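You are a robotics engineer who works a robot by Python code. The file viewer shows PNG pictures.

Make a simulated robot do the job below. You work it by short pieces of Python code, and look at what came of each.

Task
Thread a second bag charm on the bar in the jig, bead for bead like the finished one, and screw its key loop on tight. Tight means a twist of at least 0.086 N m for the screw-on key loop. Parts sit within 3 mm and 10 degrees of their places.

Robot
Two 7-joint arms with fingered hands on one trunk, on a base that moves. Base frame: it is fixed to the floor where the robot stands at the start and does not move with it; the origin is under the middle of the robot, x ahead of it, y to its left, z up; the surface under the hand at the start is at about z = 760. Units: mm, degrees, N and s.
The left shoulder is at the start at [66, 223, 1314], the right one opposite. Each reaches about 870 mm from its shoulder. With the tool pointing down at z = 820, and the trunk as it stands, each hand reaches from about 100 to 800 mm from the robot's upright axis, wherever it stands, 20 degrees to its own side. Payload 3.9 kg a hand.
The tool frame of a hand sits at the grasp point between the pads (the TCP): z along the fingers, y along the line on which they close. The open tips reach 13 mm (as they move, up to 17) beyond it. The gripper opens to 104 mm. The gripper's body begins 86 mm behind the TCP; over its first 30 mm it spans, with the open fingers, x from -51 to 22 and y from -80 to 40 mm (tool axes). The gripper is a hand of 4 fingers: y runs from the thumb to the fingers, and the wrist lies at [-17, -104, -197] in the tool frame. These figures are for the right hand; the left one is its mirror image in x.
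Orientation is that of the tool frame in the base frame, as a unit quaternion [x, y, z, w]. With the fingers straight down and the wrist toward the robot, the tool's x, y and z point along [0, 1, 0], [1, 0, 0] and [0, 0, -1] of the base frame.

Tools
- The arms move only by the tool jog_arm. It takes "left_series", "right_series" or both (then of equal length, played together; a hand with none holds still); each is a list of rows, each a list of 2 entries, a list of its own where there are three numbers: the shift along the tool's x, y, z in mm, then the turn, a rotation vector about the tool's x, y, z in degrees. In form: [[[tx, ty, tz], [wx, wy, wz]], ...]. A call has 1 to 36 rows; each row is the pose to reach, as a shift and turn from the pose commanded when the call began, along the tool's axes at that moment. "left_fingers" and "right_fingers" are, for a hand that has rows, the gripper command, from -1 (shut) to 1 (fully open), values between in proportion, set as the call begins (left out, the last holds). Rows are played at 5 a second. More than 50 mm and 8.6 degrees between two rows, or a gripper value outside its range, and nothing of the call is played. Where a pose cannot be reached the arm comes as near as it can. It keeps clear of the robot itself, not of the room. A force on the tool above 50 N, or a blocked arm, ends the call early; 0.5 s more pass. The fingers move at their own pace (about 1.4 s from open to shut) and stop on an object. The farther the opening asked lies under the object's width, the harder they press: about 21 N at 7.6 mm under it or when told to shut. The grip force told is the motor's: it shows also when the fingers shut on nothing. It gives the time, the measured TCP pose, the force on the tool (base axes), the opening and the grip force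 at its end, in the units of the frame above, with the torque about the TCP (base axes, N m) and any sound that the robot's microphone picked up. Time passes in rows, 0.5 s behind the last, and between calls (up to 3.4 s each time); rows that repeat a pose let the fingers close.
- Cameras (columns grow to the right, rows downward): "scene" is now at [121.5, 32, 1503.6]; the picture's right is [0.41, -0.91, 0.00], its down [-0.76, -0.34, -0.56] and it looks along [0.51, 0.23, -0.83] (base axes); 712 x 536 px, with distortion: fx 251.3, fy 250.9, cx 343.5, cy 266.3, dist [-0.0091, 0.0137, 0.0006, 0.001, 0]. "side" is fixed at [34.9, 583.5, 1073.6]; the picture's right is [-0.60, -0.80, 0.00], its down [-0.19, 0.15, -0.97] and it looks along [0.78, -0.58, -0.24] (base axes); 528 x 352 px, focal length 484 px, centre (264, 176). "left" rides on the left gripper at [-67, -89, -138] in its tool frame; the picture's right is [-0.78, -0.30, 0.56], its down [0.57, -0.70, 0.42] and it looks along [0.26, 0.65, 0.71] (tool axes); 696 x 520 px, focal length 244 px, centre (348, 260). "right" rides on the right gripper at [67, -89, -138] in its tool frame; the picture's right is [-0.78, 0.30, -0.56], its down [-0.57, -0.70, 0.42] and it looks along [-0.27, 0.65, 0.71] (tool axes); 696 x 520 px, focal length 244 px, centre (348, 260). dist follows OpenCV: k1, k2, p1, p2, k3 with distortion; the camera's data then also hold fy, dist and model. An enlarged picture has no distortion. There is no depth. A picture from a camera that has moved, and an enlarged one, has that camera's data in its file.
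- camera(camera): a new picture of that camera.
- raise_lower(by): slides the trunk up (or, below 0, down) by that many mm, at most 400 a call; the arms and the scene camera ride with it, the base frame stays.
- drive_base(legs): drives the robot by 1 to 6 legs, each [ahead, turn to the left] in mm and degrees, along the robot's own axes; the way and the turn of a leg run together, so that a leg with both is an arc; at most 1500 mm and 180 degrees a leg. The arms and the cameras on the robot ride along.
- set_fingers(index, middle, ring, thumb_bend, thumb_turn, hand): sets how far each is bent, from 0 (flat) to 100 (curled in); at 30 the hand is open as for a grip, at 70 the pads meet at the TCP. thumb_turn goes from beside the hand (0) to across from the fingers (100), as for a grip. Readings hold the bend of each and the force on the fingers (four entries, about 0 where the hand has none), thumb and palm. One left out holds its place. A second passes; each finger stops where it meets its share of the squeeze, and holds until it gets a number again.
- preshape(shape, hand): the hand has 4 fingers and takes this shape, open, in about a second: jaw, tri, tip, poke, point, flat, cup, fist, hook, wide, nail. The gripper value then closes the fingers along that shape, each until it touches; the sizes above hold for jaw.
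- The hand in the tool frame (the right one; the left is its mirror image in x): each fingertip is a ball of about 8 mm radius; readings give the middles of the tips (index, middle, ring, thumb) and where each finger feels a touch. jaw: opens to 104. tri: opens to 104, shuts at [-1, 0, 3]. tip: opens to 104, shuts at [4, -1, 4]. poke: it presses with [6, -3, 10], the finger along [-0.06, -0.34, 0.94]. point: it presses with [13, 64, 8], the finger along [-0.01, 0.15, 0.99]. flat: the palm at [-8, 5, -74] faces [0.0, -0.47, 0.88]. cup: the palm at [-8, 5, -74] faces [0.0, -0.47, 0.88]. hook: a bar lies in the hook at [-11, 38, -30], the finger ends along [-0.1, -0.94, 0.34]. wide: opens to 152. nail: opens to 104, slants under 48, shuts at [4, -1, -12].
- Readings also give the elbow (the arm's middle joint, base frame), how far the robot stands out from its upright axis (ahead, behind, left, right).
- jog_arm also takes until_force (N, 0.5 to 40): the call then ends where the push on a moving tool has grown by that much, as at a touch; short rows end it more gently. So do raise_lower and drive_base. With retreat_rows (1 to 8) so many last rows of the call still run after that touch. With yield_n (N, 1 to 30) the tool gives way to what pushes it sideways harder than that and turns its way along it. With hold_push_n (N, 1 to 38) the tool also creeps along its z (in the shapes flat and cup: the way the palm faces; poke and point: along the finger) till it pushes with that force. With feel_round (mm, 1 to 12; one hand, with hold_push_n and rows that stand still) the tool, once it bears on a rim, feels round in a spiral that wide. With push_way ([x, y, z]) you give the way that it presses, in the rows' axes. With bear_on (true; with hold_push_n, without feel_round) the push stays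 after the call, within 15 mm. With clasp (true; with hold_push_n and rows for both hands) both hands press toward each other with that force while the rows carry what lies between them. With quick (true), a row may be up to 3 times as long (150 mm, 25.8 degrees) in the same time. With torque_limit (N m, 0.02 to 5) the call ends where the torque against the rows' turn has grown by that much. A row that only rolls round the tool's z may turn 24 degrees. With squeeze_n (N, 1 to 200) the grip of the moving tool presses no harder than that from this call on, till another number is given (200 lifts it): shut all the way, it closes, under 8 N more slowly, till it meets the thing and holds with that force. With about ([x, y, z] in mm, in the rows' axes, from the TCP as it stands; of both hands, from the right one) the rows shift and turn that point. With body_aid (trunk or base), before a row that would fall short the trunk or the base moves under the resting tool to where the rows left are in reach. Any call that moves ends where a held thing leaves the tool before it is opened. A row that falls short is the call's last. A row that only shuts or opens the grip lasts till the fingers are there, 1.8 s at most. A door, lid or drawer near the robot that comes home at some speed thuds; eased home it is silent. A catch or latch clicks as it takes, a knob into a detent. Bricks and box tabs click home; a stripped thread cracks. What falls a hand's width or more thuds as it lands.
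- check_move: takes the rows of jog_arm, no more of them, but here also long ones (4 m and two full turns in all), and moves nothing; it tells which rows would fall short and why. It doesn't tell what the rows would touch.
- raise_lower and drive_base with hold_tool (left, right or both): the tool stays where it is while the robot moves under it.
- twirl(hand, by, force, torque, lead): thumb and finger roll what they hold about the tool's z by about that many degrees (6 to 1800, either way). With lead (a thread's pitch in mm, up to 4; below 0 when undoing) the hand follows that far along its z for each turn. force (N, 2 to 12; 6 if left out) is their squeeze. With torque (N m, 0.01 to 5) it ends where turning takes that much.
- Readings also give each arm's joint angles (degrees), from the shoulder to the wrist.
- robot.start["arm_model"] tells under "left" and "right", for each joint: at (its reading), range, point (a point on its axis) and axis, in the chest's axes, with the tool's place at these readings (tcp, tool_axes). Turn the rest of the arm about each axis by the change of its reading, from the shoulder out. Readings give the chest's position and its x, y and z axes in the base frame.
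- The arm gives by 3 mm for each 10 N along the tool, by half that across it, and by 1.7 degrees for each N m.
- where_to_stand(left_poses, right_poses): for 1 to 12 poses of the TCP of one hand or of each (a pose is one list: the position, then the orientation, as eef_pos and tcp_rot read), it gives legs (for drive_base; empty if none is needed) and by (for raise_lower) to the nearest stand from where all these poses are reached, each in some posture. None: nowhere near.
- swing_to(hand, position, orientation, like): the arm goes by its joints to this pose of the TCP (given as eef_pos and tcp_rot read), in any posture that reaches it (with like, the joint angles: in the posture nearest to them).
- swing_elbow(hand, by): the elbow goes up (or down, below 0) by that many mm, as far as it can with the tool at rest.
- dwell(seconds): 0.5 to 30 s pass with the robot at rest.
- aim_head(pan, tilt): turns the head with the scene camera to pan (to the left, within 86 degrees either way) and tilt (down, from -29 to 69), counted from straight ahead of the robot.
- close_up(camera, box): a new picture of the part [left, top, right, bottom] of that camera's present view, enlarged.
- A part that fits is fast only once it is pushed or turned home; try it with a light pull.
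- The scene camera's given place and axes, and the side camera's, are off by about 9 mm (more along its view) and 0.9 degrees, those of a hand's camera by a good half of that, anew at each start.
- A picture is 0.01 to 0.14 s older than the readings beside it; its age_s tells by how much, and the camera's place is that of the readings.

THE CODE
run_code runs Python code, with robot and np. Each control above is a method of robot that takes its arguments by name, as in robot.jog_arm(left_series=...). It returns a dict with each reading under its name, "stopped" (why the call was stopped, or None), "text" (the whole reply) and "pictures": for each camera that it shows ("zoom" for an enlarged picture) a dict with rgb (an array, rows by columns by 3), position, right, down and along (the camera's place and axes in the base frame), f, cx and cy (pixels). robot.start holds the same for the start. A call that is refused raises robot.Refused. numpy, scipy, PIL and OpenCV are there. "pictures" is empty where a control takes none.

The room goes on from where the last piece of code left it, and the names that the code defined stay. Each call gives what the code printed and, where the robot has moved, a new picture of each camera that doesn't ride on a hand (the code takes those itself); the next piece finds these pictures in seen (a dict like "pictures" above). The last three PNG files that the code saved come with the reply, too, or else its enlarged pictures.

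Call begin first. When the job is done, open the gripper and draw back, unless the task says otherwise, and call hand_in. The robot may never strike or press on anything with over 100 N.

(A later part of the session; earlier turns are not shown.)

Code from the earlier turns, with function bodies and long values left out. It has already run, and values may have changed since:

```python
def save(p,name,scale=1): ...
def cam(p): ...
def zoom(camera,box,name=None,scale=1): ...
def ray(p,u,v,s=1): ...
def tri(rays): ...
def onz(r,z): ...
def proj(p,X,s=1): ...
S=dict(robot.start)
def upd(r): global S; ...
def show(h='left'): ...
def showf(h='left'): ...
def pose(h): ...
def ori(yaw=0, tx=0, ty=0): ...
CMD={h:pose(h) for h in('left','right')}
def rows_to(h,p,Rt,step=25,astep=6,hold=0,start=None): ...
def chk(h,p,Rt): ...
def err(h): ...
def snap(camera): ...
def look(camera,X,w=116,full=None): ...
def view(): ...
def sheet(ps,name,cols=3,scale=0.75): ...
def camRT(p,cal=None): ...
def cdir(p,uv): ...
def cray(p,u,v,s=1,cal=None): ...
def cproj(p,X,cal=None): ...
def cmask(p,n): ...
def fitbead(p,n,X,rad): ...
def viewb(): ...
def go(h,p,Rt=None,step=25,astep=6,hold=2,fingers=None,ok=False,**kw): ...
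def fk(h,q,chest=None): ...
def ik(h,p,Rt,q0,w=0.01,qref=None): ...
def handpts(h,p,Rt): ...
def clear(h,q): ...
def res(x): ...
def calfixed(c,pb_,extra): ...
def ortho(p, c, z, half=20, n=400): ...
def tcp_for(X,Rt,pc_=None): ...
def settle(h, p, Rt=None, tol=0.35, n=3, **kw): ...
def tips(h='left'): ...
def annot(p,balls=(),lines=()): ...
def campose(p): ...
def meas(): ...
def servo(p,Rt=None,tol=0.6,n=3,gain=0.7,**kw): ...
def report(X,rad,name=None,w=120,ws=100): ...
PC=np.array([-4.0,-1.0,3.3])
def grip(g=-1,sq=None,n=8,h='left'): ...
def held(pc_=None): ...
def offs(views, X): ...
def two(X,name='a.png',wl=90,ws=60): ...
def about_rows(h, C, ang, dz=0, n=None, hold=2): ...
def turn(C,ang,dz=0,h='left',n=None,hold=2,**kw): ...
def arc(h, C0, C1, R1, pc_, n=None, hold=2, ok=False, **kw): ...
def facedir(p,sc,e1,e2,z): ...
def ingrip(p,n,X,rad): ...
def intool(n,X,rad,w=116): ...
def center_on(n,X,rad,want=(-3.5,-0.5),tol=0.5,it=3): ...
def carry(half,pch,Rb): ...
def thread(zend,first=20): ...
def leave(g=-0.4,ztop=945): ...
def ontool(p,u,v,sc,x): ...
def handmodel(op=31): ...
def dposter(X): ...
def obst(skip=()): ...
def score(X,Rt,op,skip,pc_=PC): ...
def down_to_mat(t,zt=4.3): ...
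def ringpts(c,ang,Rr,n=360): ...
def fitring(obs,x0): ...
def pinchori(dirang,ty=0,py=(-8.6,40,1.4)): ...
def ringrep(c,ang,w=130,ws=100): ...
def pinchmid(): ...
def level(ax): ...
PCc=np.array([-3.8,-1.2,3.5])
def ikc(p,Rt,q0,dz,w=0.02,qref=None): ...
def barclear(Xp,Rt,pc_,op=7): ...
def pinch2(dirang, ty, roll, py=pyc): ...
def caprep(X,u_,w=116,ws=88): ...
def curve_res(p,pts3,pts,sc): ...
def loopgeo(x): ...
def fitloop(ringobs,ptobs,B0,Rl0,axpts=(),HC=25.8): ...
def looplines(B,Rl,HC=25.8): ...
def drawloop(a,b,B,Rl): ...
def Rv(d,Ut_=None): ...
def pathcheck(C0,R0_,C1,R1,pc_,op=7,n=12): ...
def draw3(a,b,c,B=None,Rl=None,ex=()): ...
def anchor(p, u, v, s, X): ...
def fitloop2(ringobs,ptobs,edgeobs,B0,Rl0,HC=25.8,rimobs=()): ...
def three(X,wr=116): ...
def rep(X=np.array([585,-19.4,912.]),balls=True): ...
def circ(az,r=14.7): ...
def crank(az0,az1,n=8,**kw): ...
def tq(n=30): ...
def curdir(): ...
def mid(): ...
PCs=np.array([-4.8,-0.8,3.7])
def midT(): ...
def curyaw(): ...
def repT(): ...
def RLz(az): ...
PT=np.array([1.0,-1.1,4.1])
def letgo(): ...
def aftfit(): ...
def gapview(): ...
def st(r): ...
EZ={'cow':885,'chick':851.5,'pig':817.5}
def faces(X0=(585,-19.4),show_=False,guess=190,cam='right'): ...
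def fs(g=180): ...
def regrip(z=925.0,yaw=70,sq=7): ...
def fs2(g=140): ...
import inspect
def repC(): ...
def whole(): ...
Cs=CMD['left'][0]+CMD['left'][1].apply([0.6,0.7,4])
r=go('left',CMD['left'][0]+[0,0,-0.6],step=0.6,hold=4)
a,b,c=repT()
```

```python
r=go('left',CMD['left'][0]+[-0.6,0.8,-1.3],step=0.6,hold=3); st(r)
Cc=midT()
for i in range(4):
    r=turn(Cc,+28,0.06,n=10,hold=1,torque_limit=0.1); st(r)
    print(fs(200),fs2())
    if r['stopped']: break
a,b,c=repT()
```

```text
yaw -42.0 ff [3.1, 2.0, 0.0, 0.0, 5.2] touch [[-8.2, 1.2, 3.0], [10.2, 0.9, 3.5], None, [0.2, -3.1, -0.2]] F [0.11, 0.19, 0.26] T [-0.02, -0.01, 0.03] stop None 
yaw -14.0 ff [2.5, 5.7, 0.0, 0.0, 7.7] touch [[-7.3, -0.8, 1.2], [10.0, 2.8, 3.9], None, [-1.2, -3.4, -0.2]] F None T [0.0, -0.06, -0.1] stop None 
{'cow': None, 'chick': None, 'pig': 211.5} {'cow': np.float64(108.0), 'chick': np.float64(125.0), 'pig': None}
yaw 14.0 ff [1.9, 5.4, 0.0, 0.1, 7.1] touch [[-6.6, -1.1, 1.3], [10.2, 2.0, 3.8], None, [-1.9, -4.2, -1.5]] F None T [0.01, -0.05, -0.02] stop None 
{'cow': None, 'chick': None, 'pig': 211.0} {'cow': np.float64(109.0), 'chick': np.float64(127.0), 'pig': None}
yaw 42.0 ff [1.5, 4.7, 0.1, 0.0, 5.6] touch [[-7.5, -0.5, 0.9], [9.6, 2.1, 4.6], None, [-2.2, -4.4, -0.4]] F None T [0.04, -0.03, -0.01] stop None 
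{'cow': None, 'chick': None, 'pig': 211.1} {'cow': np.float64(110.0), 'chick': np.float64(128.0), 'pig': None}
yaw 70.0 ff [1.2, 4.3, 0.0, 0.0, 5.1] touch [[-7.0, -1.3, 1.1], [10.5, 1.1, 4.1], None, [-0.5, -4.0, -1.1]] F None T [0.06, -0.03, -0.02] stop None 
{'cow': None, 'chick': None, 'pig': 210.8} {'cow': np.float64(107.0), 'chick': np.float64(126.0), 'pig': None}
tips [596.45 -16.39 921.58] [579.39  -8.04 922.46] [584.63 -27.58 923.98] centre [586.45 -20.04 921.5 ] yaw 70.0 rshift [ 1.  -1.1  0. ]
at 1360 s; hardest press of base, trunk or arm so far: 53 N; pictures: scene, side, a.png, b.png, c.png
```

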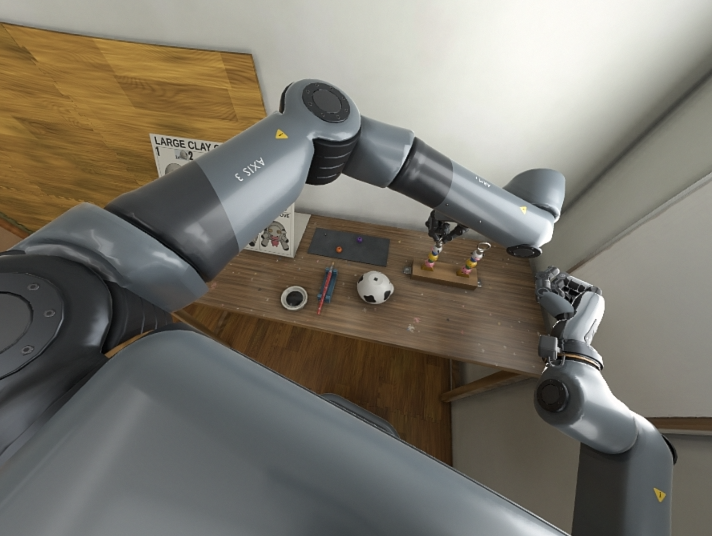

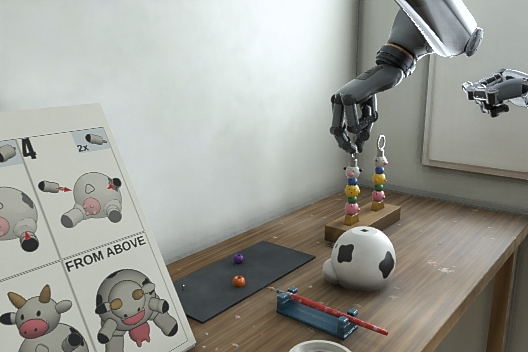

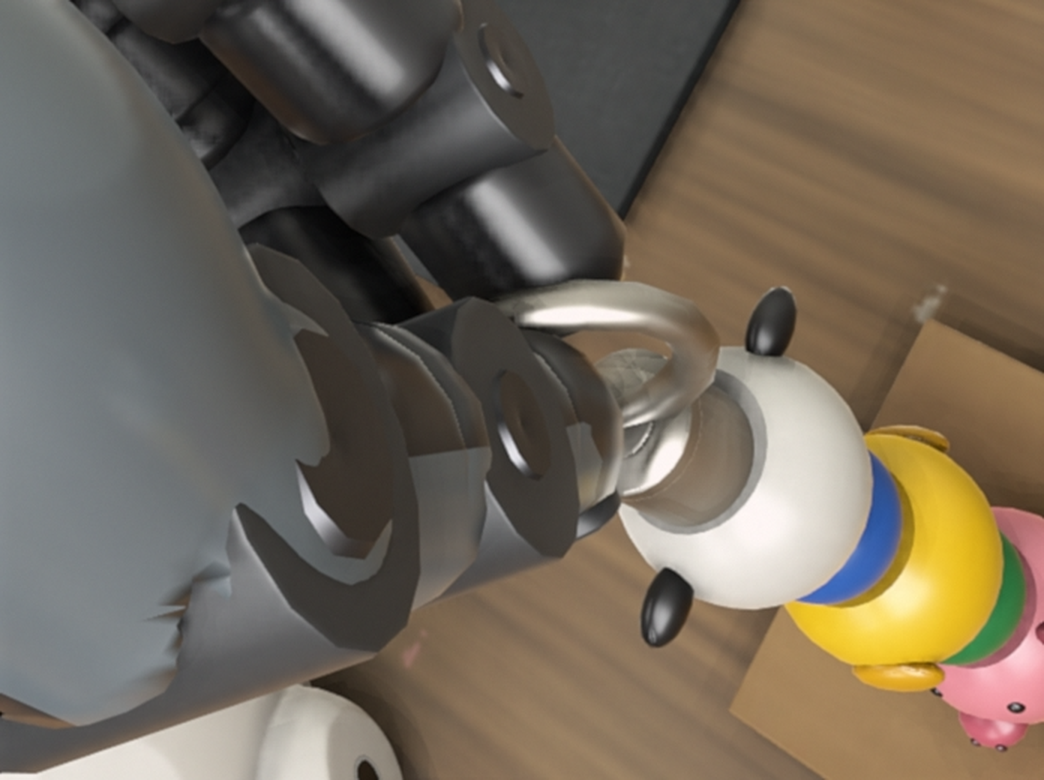

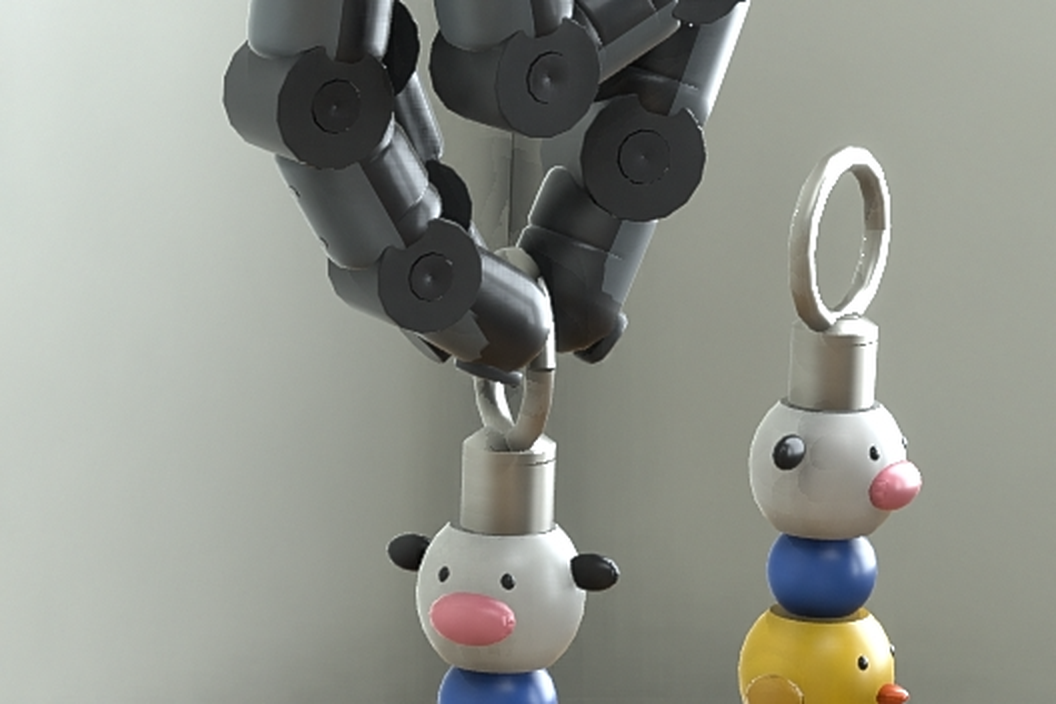

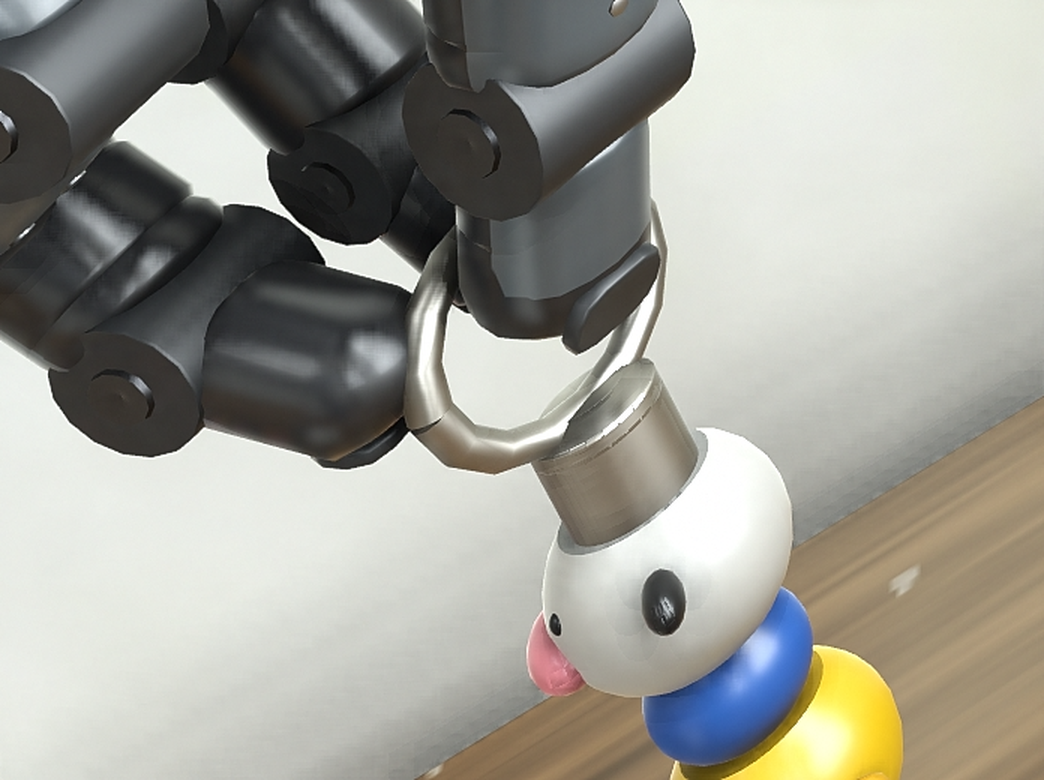

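```python
letgo()
print(EZ, PC, PCs, PCc); 
print(fs(200),fs2()); gapview()
for ty in(-50,50):
    print(ty, ori(0,0,ty).apply([0,0,1]), ori(0,0,ty).apply([-1,0,0]))
```

```text
left tri open 18.9 bend [63.0, 63.0, 95.0, 63.0, 100.0] tips [[-8.3, 17.3, 4.1], [12.0, 17.0, 4.1], [29.7, -7.1, -53.8], [-0.9, -18.5, 3.2]] ff [0.0, 0.1, 0.0, 0.0, 0.1, 0.0]
{'cow': 885, 'chick': 851.5, 'pig': 817.5} [-4.  -1.   3.3] [-4.8 -0.8  3.7] [-3.8 -1.2  3.5]
{'cow': None, 'chick': None, 'pig': 211.7} {'cow': np.float64(110.0), 'chick': np.float64(129.0), 'pig': None}
-50 [ 0.   -0.77 -0.64] [ 0.   -0.64  0.77]
50 [ 0.    0.77 -0.64] [ 0.   -0.64 -0.77]
at 1364 s; hardest press of base, trunk or arm so far: 53 N; pictures: scene, side, a.png, b.png
```

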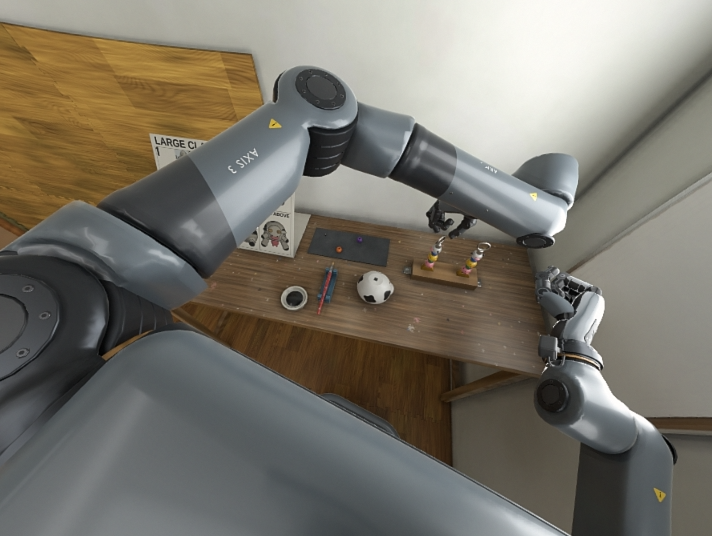

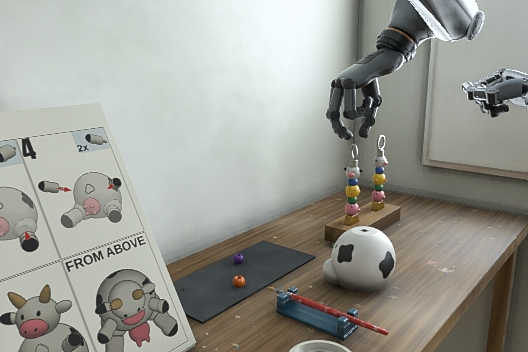

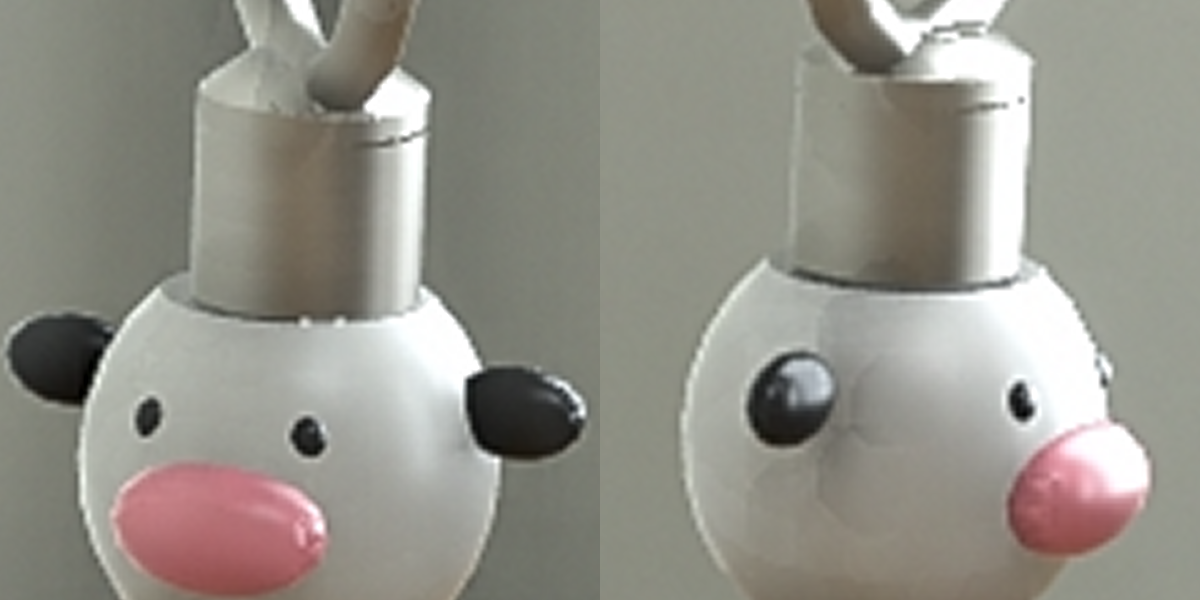

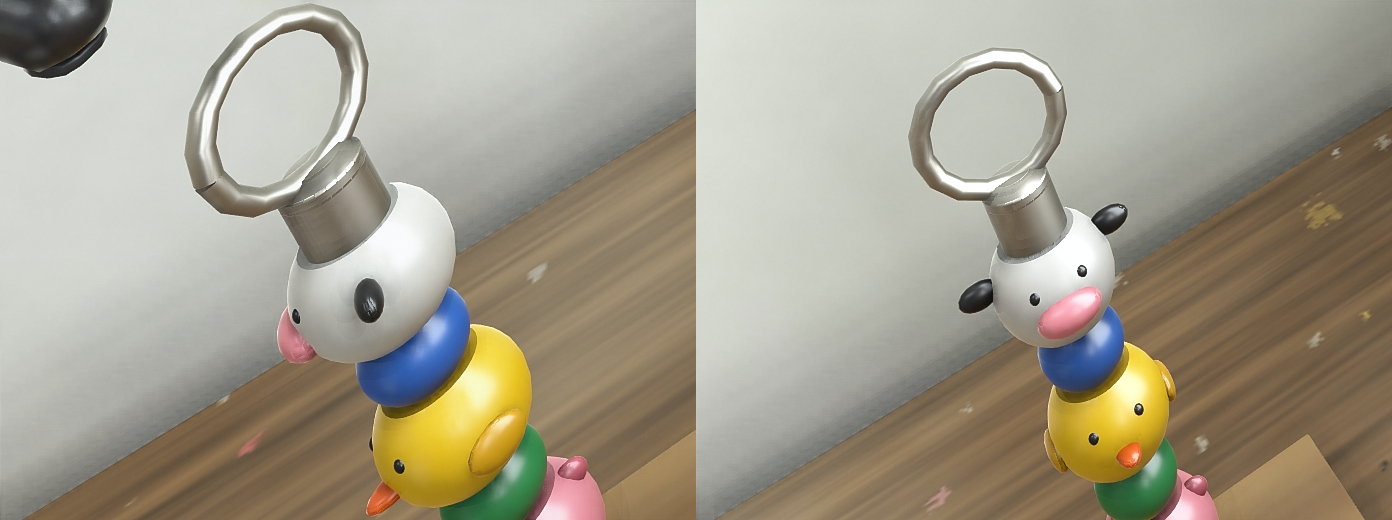

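```python
arc('left',None,np.array([584.5,-20.0,965]),ori(10),PT,n=14,hold=0)
r=upd(robot.swing_elbow(hand='left',by=-50)); show(); print(S['left_elbow'],S['left_joint angles'])
PB=np.array([-4.5,-1,3.3]); BAR=np.array([584.6,-19.6,0]); ZB={'cow':879.8,'chick':846.3,'pig':812.3}
def bp(nm,d,back=0,up=0):
    a_=np.radians(d-90); return BAR+[0,0,ZB[nm]+up]-back*np.array([np.cos(a_),np.sin(a_),0])
RH=np.array(S['right_eef_pos'])
for nm in('pig','chick'):
    for d in(-30,-15,0,20,40,60,70):
        Rt=pinchori(d,-50); pcq=pathcheck(bp(nm,d,45),Rt,bp(nm,d),Rt,PB,op=38,n=3)
        H=handmodel(38); W=tcp_for(bp(nm,d),Rt,PB)+Rt.apply(H[:,:3]); dr_=(np.linalg.norm(W-(RH+pose('right')[1].apply([0,0,-60])),axis=1)-H[:,3]).min()-55
        q,e,pts_=ikc(tcp_for(bp(nm,d),Rt,PB),Rt,S['left_joint angles'],-106)
        print(nm,d,pcq,'rhand',round(dr_),'ik',round(e,1),np.round(q))
```

```text
left pos [586.0, -22.4, 969.6] q [0.644, 0.765, 0.0, -0.001] F [-0.4, 0.6, 0.6] T [-0.01, -0.03, -0.04] open 18.9 gf 0.1 stopped None
[368.2, 302.1, 1236.9] [87.0, 39.7, -90.6, 107.0, 50.7, -78.0, 103.9]
pig -30 {'poster': 139.0, 'wall': 41.0, 'ball': 70.0, 'z': 792.8, 'charm': 61.0, 'own': 6.9} rhand 236 ik 0.0 [  75.   41. -118.   79.   44.   18.  107.]
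pig -15 {'poster': 144.2, 'wall': 69.7, 'ball': 44.1, 'z': 792.8, 'charm': 67.0, 'own': 7.0} rhand 218 ik 0.0 [ 48.  46. -80.  91.  42. -12.  92.]
pig 0 {'poster': 175.3, 'wall': 95.5, 'ball': 24.1, 'z': 792.8, 'charm': 75.0, 'own': 7.0} rhand 197 ik 0.0 [ 32.  41. -66.  95.  12. -26. 114.]
pig 20 {'poster': 233.4, 'wall': 117.1, 'ball': 7.6, 'z': 792.8, 'charm': 75.0, 'own': 6.9} rhand 165 ik 0.0 [ 38.  41. -78.  97. -11. -45. 154.]
pig 40 {'poster': 256.0, 'wall': 127.7, 'ball': -9.0, 'z': 792.8, 'charm': 64.0, 'own': 6.9} rhand 132 ik 0.0 [ 37.  32. -78.  95. -13. -68. 165.]
pig 60 {'poster': 291.1, 'wall': 137.3, 'ball': -13.1, 'z': 792.8, 'charm': 54.0, 'own': 7.0} rhand 99 ik 0.0 [ 28.  14. -67.  85. -23. -84. 165.]
pig 70 {'poster': 311.3, 'wall': 141.2, 'ball': 1.5, 'z': 792.8, 'charm': 51.0, 'own': 7.0} rhand 81 ik 0.1 [ 24.   3. -59.  77. -32. -89. 165.]
chick -30 {'poster': 141.1, 'wall': 41.0, 'ball': 89.8, 'z': 826.8, 'charm': 61.0, 'own': 6.9} rhand 233 ik 0.0 [  80.   44. -118.   85.   45.   16.  109.]
chick -15 {'poster': 150.7, 'wall': 69.7, 'ball': 70.3, 'z': 826.8, 'charm': 67.0, 'own': 7.0} rhand 214 ik 0.0 [ 50.  49. -80.  97.  43. -15.  94.]
chick 0 {'poster': 184.6, 'wall': 95.5, 'ball': 54.1, 'z': 826.8, 'charm': 75.0, 'own': 7.0} rhand 193 ik 0.0 [ 36.  45. -67. 100.  14. -29. 117.]
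chick 20 {'poster': 240.1, 'wall': 117.1, 'ball': 39.8, 'z': 826.8, 'charm': 75.0, 'own': 6.9} rhand 161 ik 0.0 [ 41.  44. -78. 103.  -6. -48. 152.]
chick 40 {'poster': 260.3, 'wall': 127.7, 'ball': 20.5, 'z': 826.8, 'charm': 64.0, 'own': 6.9} rhand 128 ik 0.0 [ 42.  35. -80. 101.  -8. -72. 165.]
chick 60 {'poster': 296.5, 'wall': 137.3, 'ball': 13.6, 'z': 826.8, 'charm': 54.0, 'own': 7.0} rhand 94 ik 0.0 [ 32.  17. -69.  91. -17. -89. 165.]
chick 70 {'poster': 316.7, 'wall': 141.2, 'ball': 22.8, 'z': 826.8, 'charm': 51.0, 'own': 7.0} rhand 70 ik 0.0 [ 28.   7. -62.  83. -25. -95. 165.]
at 1368 s; hardest press of base, trunk or arm so far: 53 N; pictures: scene, side
```

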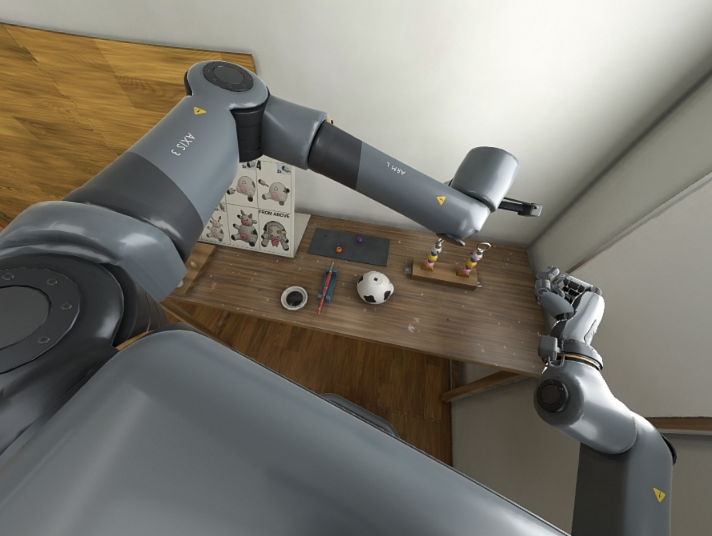

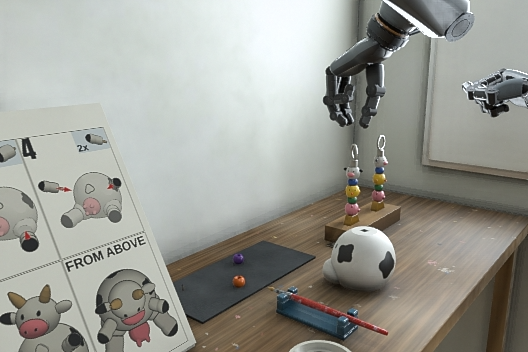

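```python
r=upd(robot.preshape(shape='tip',hand='left')); 
r=grip(-0.25,None,7); showf()
TY=-45
def armclear():
    el=np.array(S['left_elbow']); wr=pose('left')[0]+pose('left')[1].apply([17,-104,-197]); L=np.array([wr+(el-wr)*t for t in np.linspace(0,1,12)])
    print('elbow',el,'wrist',wr.round(0),'poster',round(dposter(L).min()-55),'ball',round((np.linalg.norm(L-[455,97,800],axis=1)).min()-48-55),'q',S['left_joint angles'])
arc('left',None,bp('cow',0,60,85),ori(0),PB,n=8,hold=0)
print(pathcheck(bp('cow',0,60,85),ori(0),bp('cow',0,60,30),pinchori(0,TY),PB,op=38))
arc('left',None,bp('cow',0,60,30),pinchori(0,TY),PB,n=16,hold=1,until_force=3); armclear()
arc('left',None,bp('chick',0,45,0),pinchori(0,TY),PB,n=12,hold=2,until_force=3); armclear(); show()
def repB(nm):
    a,b,c=three(BAR+[0,0,ZB[nm]+5]); hp,hr=campose(a); T=hp+hr.apply(S['left_fingertips']); print('tips',T[0],T[3],'mid',(T[0]+T[3])/2,'dir',np.degrees(np.arctan2(*(T[0]-T[3])[[1,0]])).round(1))
    draw3(a,b,c); return a,b,c
a,b,c=repB('chick')
```

```text
left tip open 40.1 bend [56.0, 93.0, 95.0, 55.0, 100.0] tips [[-8.5, 25.9, 4.6], [10.7, -5.0, -46.0], [29.7, -7.1, -53.8], [-0.3, -28.1, 3.1]] ff [0.0, 0.0, 0.0, 0.1, 0.0, 0.0]
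{'poster': 204.6, 'wall': 93.3, 'ball': 102.8, 'z': 895.7, 'charm': 131.0, 'own': 48.2}
elbow [ 261.5  440.1 1143.5] wrist [ 474.  179. 1052.] poster 182 ball 163 q [50.8, 63.1, -77.5, 112.6, 23.6, -29.9, 121.7]
elbow [ 261.8  416.3 1095.4] wrist [475. 163. 987.] poster 167 ball 97 q [44.8, 54.4, -77.7, 103.1, 14.1, -27.3, 124.4]
left pos [586.5, 30.5, 846.3] q [0.575, 0.723, -0.288, 0.251] F [-0.3, -0.3, -0.2] T [0.01, 0.02, -0.02] open 40.1 gf 0.1 stopped None
tips [613.9   25.61 845.09] [559.38  23.01 847.5 ] mid [586.64  24.31 846.3 ] dir 2.7
at 1381 s; hardest press of base, trunk or arm so far: 53 N; pictures: scene, side, a.png, b.png, c.png
```

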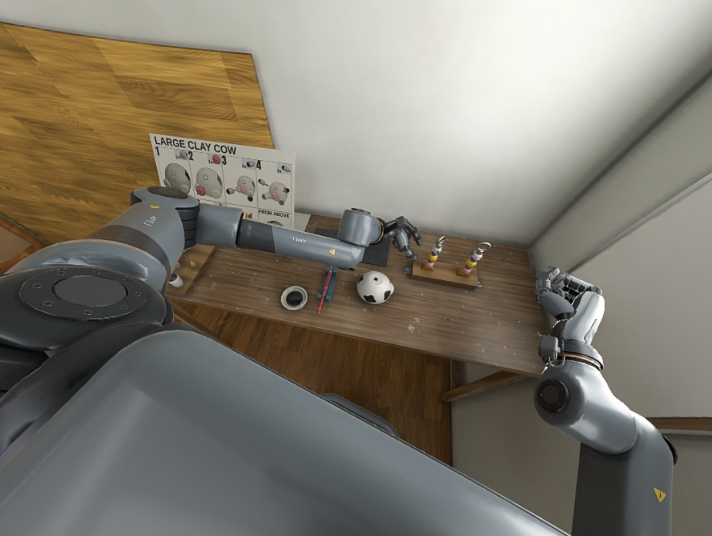

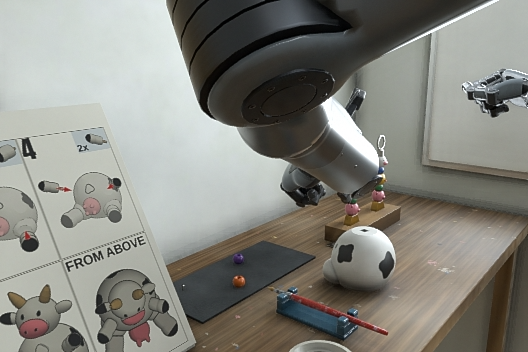

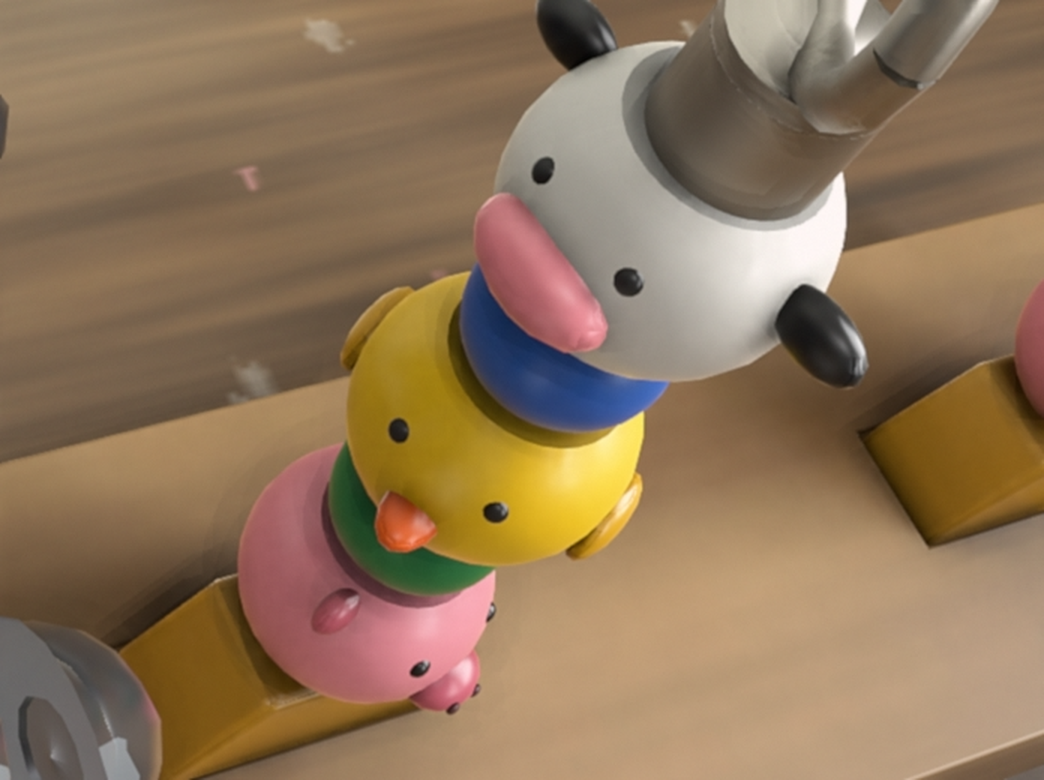

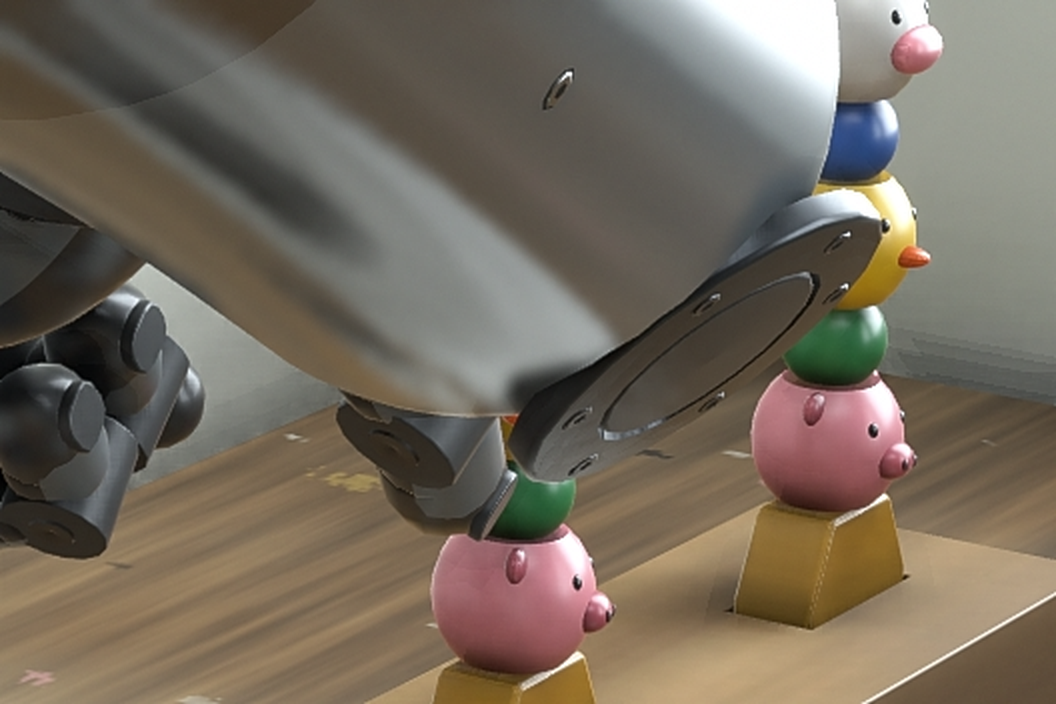

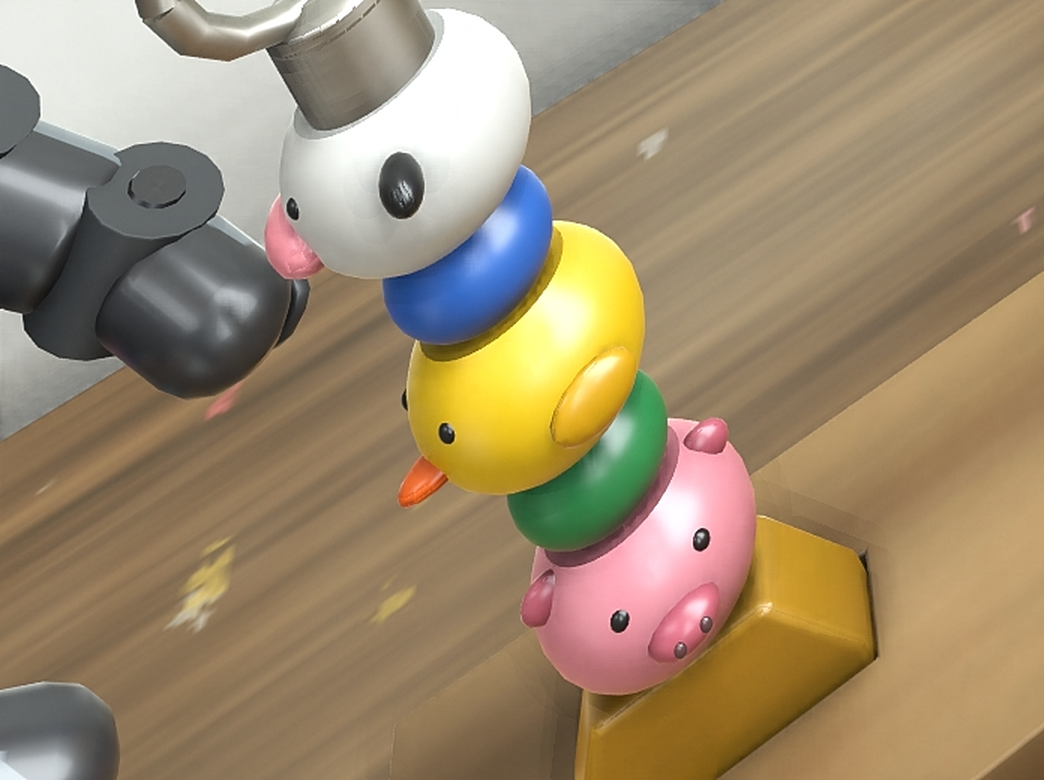

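```python
print('pig',tri([cray(a,366,573,1.5),cray(c,643,555,1.5),cray(b,514,601,2)]))
print('chick',tri([cray(a,496,417,1.5),cray(c,527,357,1.5)]))
print('cow',tri([cray(a,671,210,1.5),cray(c,405,143,1.5)]))
print(pathcheck(bp('chick',0,45),pinchori(0,TY),bp('pig',0,12),pinchori(0,TY),PB,op=40))
arc('left',None,bp('pig',0,25,8)+[-1.5,0,0],pinchori(0,TY),PB,n=10,hold=0,until_force=2)
arc('left',None,bp('pig',0,0,1)+[-1.5,0,0],pinchori(0,TY),PB,n=8,hold=3,until_force=2); armclear()
a,b,c=repB('pig')
```

```text
pig (array([584.25, -18.7 , 813.85]), [0.76, 0.49, 0.43])
chick (array([583.82, -18.68, 847.44]), [0.56, 0.56])
cow (array([583.84, -18.73, 880.46]), [0.57, 0.57])
{'poster': 198.7, 'wall': 96.6, 'ball': 32.3, 'z': 798.2, 'charm': 87.0, 'own': 9.9}
elbow [ 268.6  380.3 1055.2] wrist [473. 118. 954.] poster 181 ball 53 q [41.8, 44.1, -76.5, 95.9, 9.2, -29.6, 124.5]
tips [610.05 -20.63 812.87] [555.53 -23.32 815.25] mid [582.79 -21.98 814.06] dir 2.8
at 1386 s; hardest press of base, trunk or arm so far: 53 N; pictures: scene, side, a.png, b.png, c.png
```

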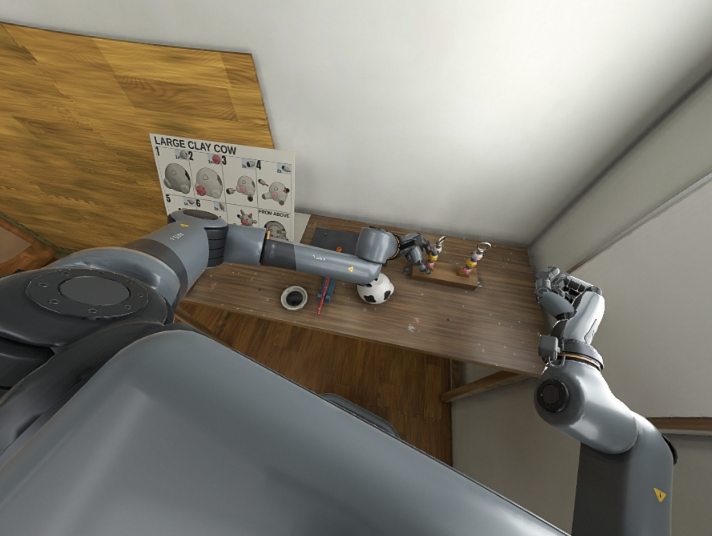

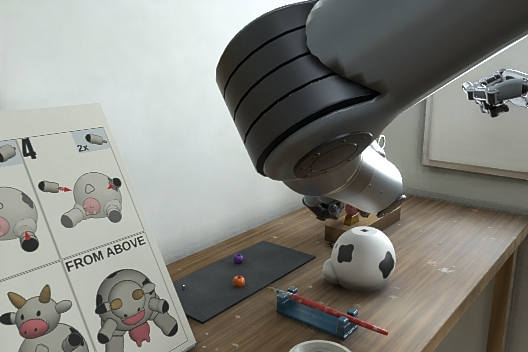

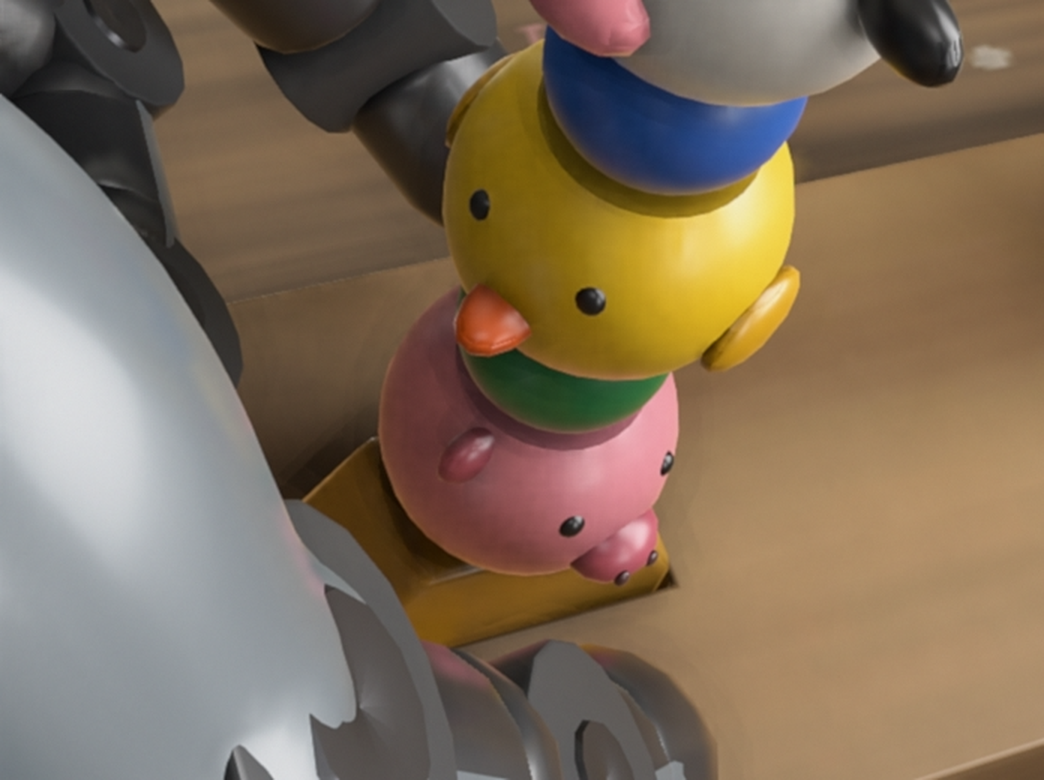

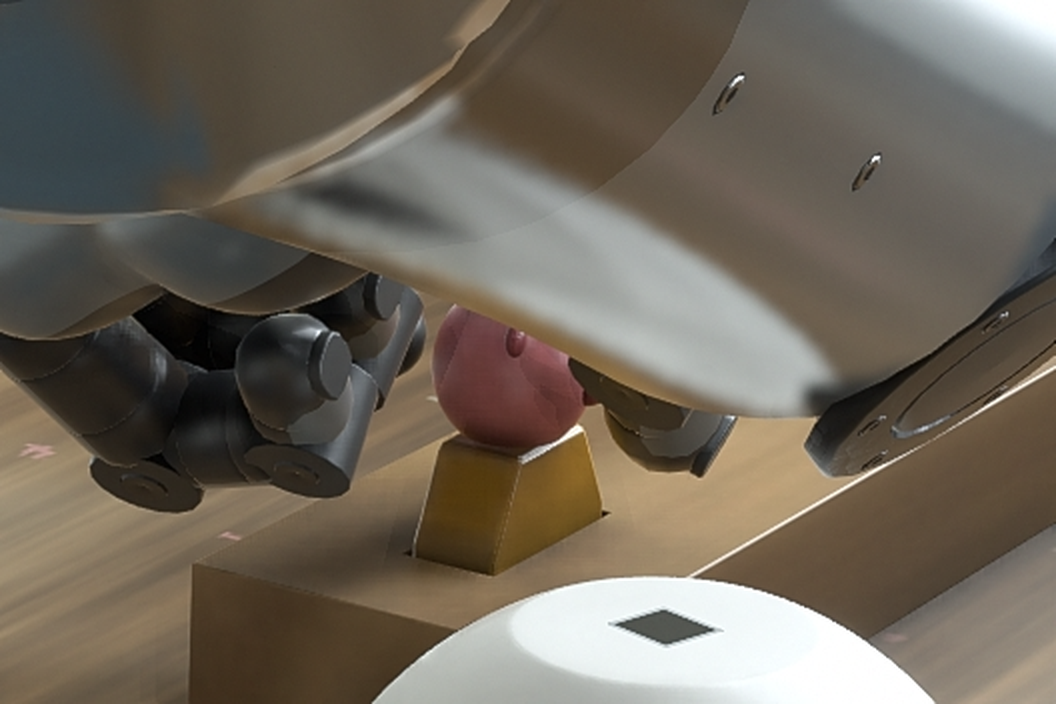

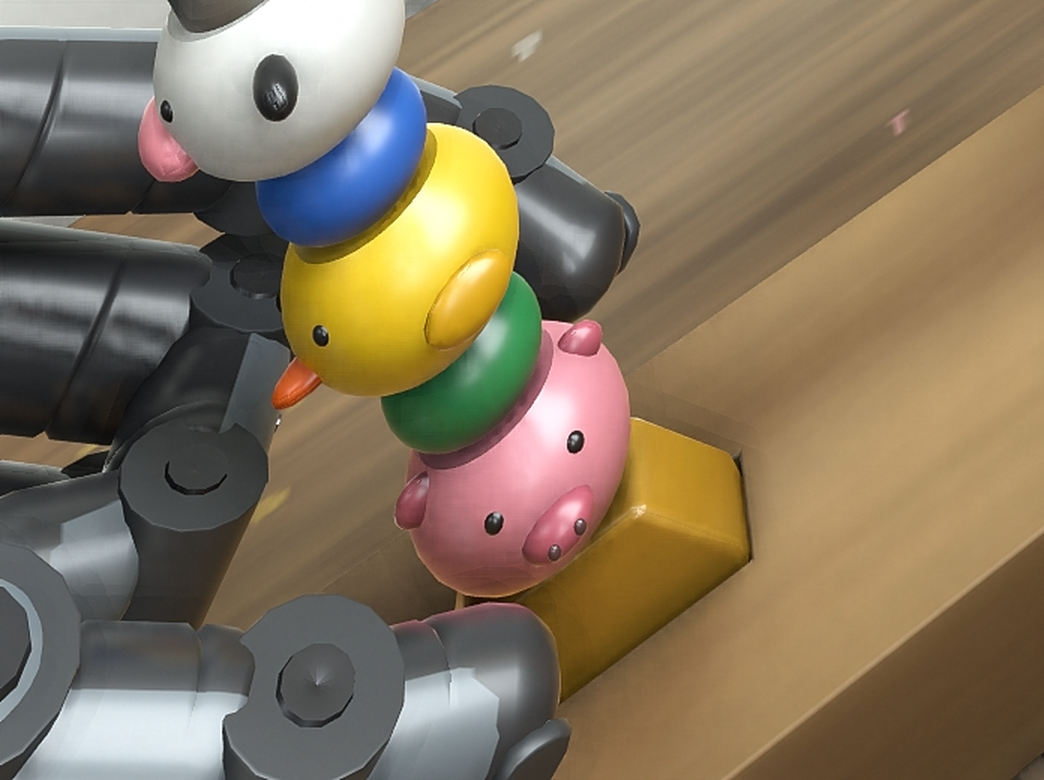

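```python
print(onz(cray(a,530,432,1.5),813.5), onz(cray(a,530,432,1.5),812.5))
r=go('left',CMD['left'][0]+[1.3,2.8,0],step=1,hold=3,until_force=2)
for g in(-0.42,-0.52,-0.6):
    r=grip(g,3,5); st(r); print(S['left_opening'],S['left_gripper_force'])
    if min(S['left_finger forces'][0],S['left_finger forces'][4])>0.5 or np.linalg.norm(r['left_mean force'])>1.5: break
a,b,c=repB('pig')
```

```text
[582.86 -20.75 813.5 ] [583.35 -21.01 812.5 ]
yaw 10.0 ff [0.0, 0.0, 0.1, 0.0, 0.0] touch None F [-0.07, 0.0, 0.01] T [0.01, 0.0, -0.02] stop None 
29.9 0.1
yaw 10.0 ff [0.0, 0.0, 0.0, 0.0, 0.1] touch None F [-0.27, 0.04, -0.02] T [0.0, 0.0, 0.0] stop None 
24.6 0.1
yaw 10.0 ff [0.8, 0.0, 0.0, 0.1, 1.7] touch [[-6.8, 10.6, 3.3], None, None, [-2.8, -11.6, 1.4]] F [-0.43, -0.21, 0.24] T [0.0, -0.01, 0.0] stop None 
25.3 3.1
tips [603.46 -16.3  815.5 ] [568.62 -15.8  814.46] mid [586.04 -16.05 814.98] dir -0.8
at 1392 s; hardest press of base, trunk or arm so far: 53 N; pictures: scene, side, a.png, b.png, c.png
```

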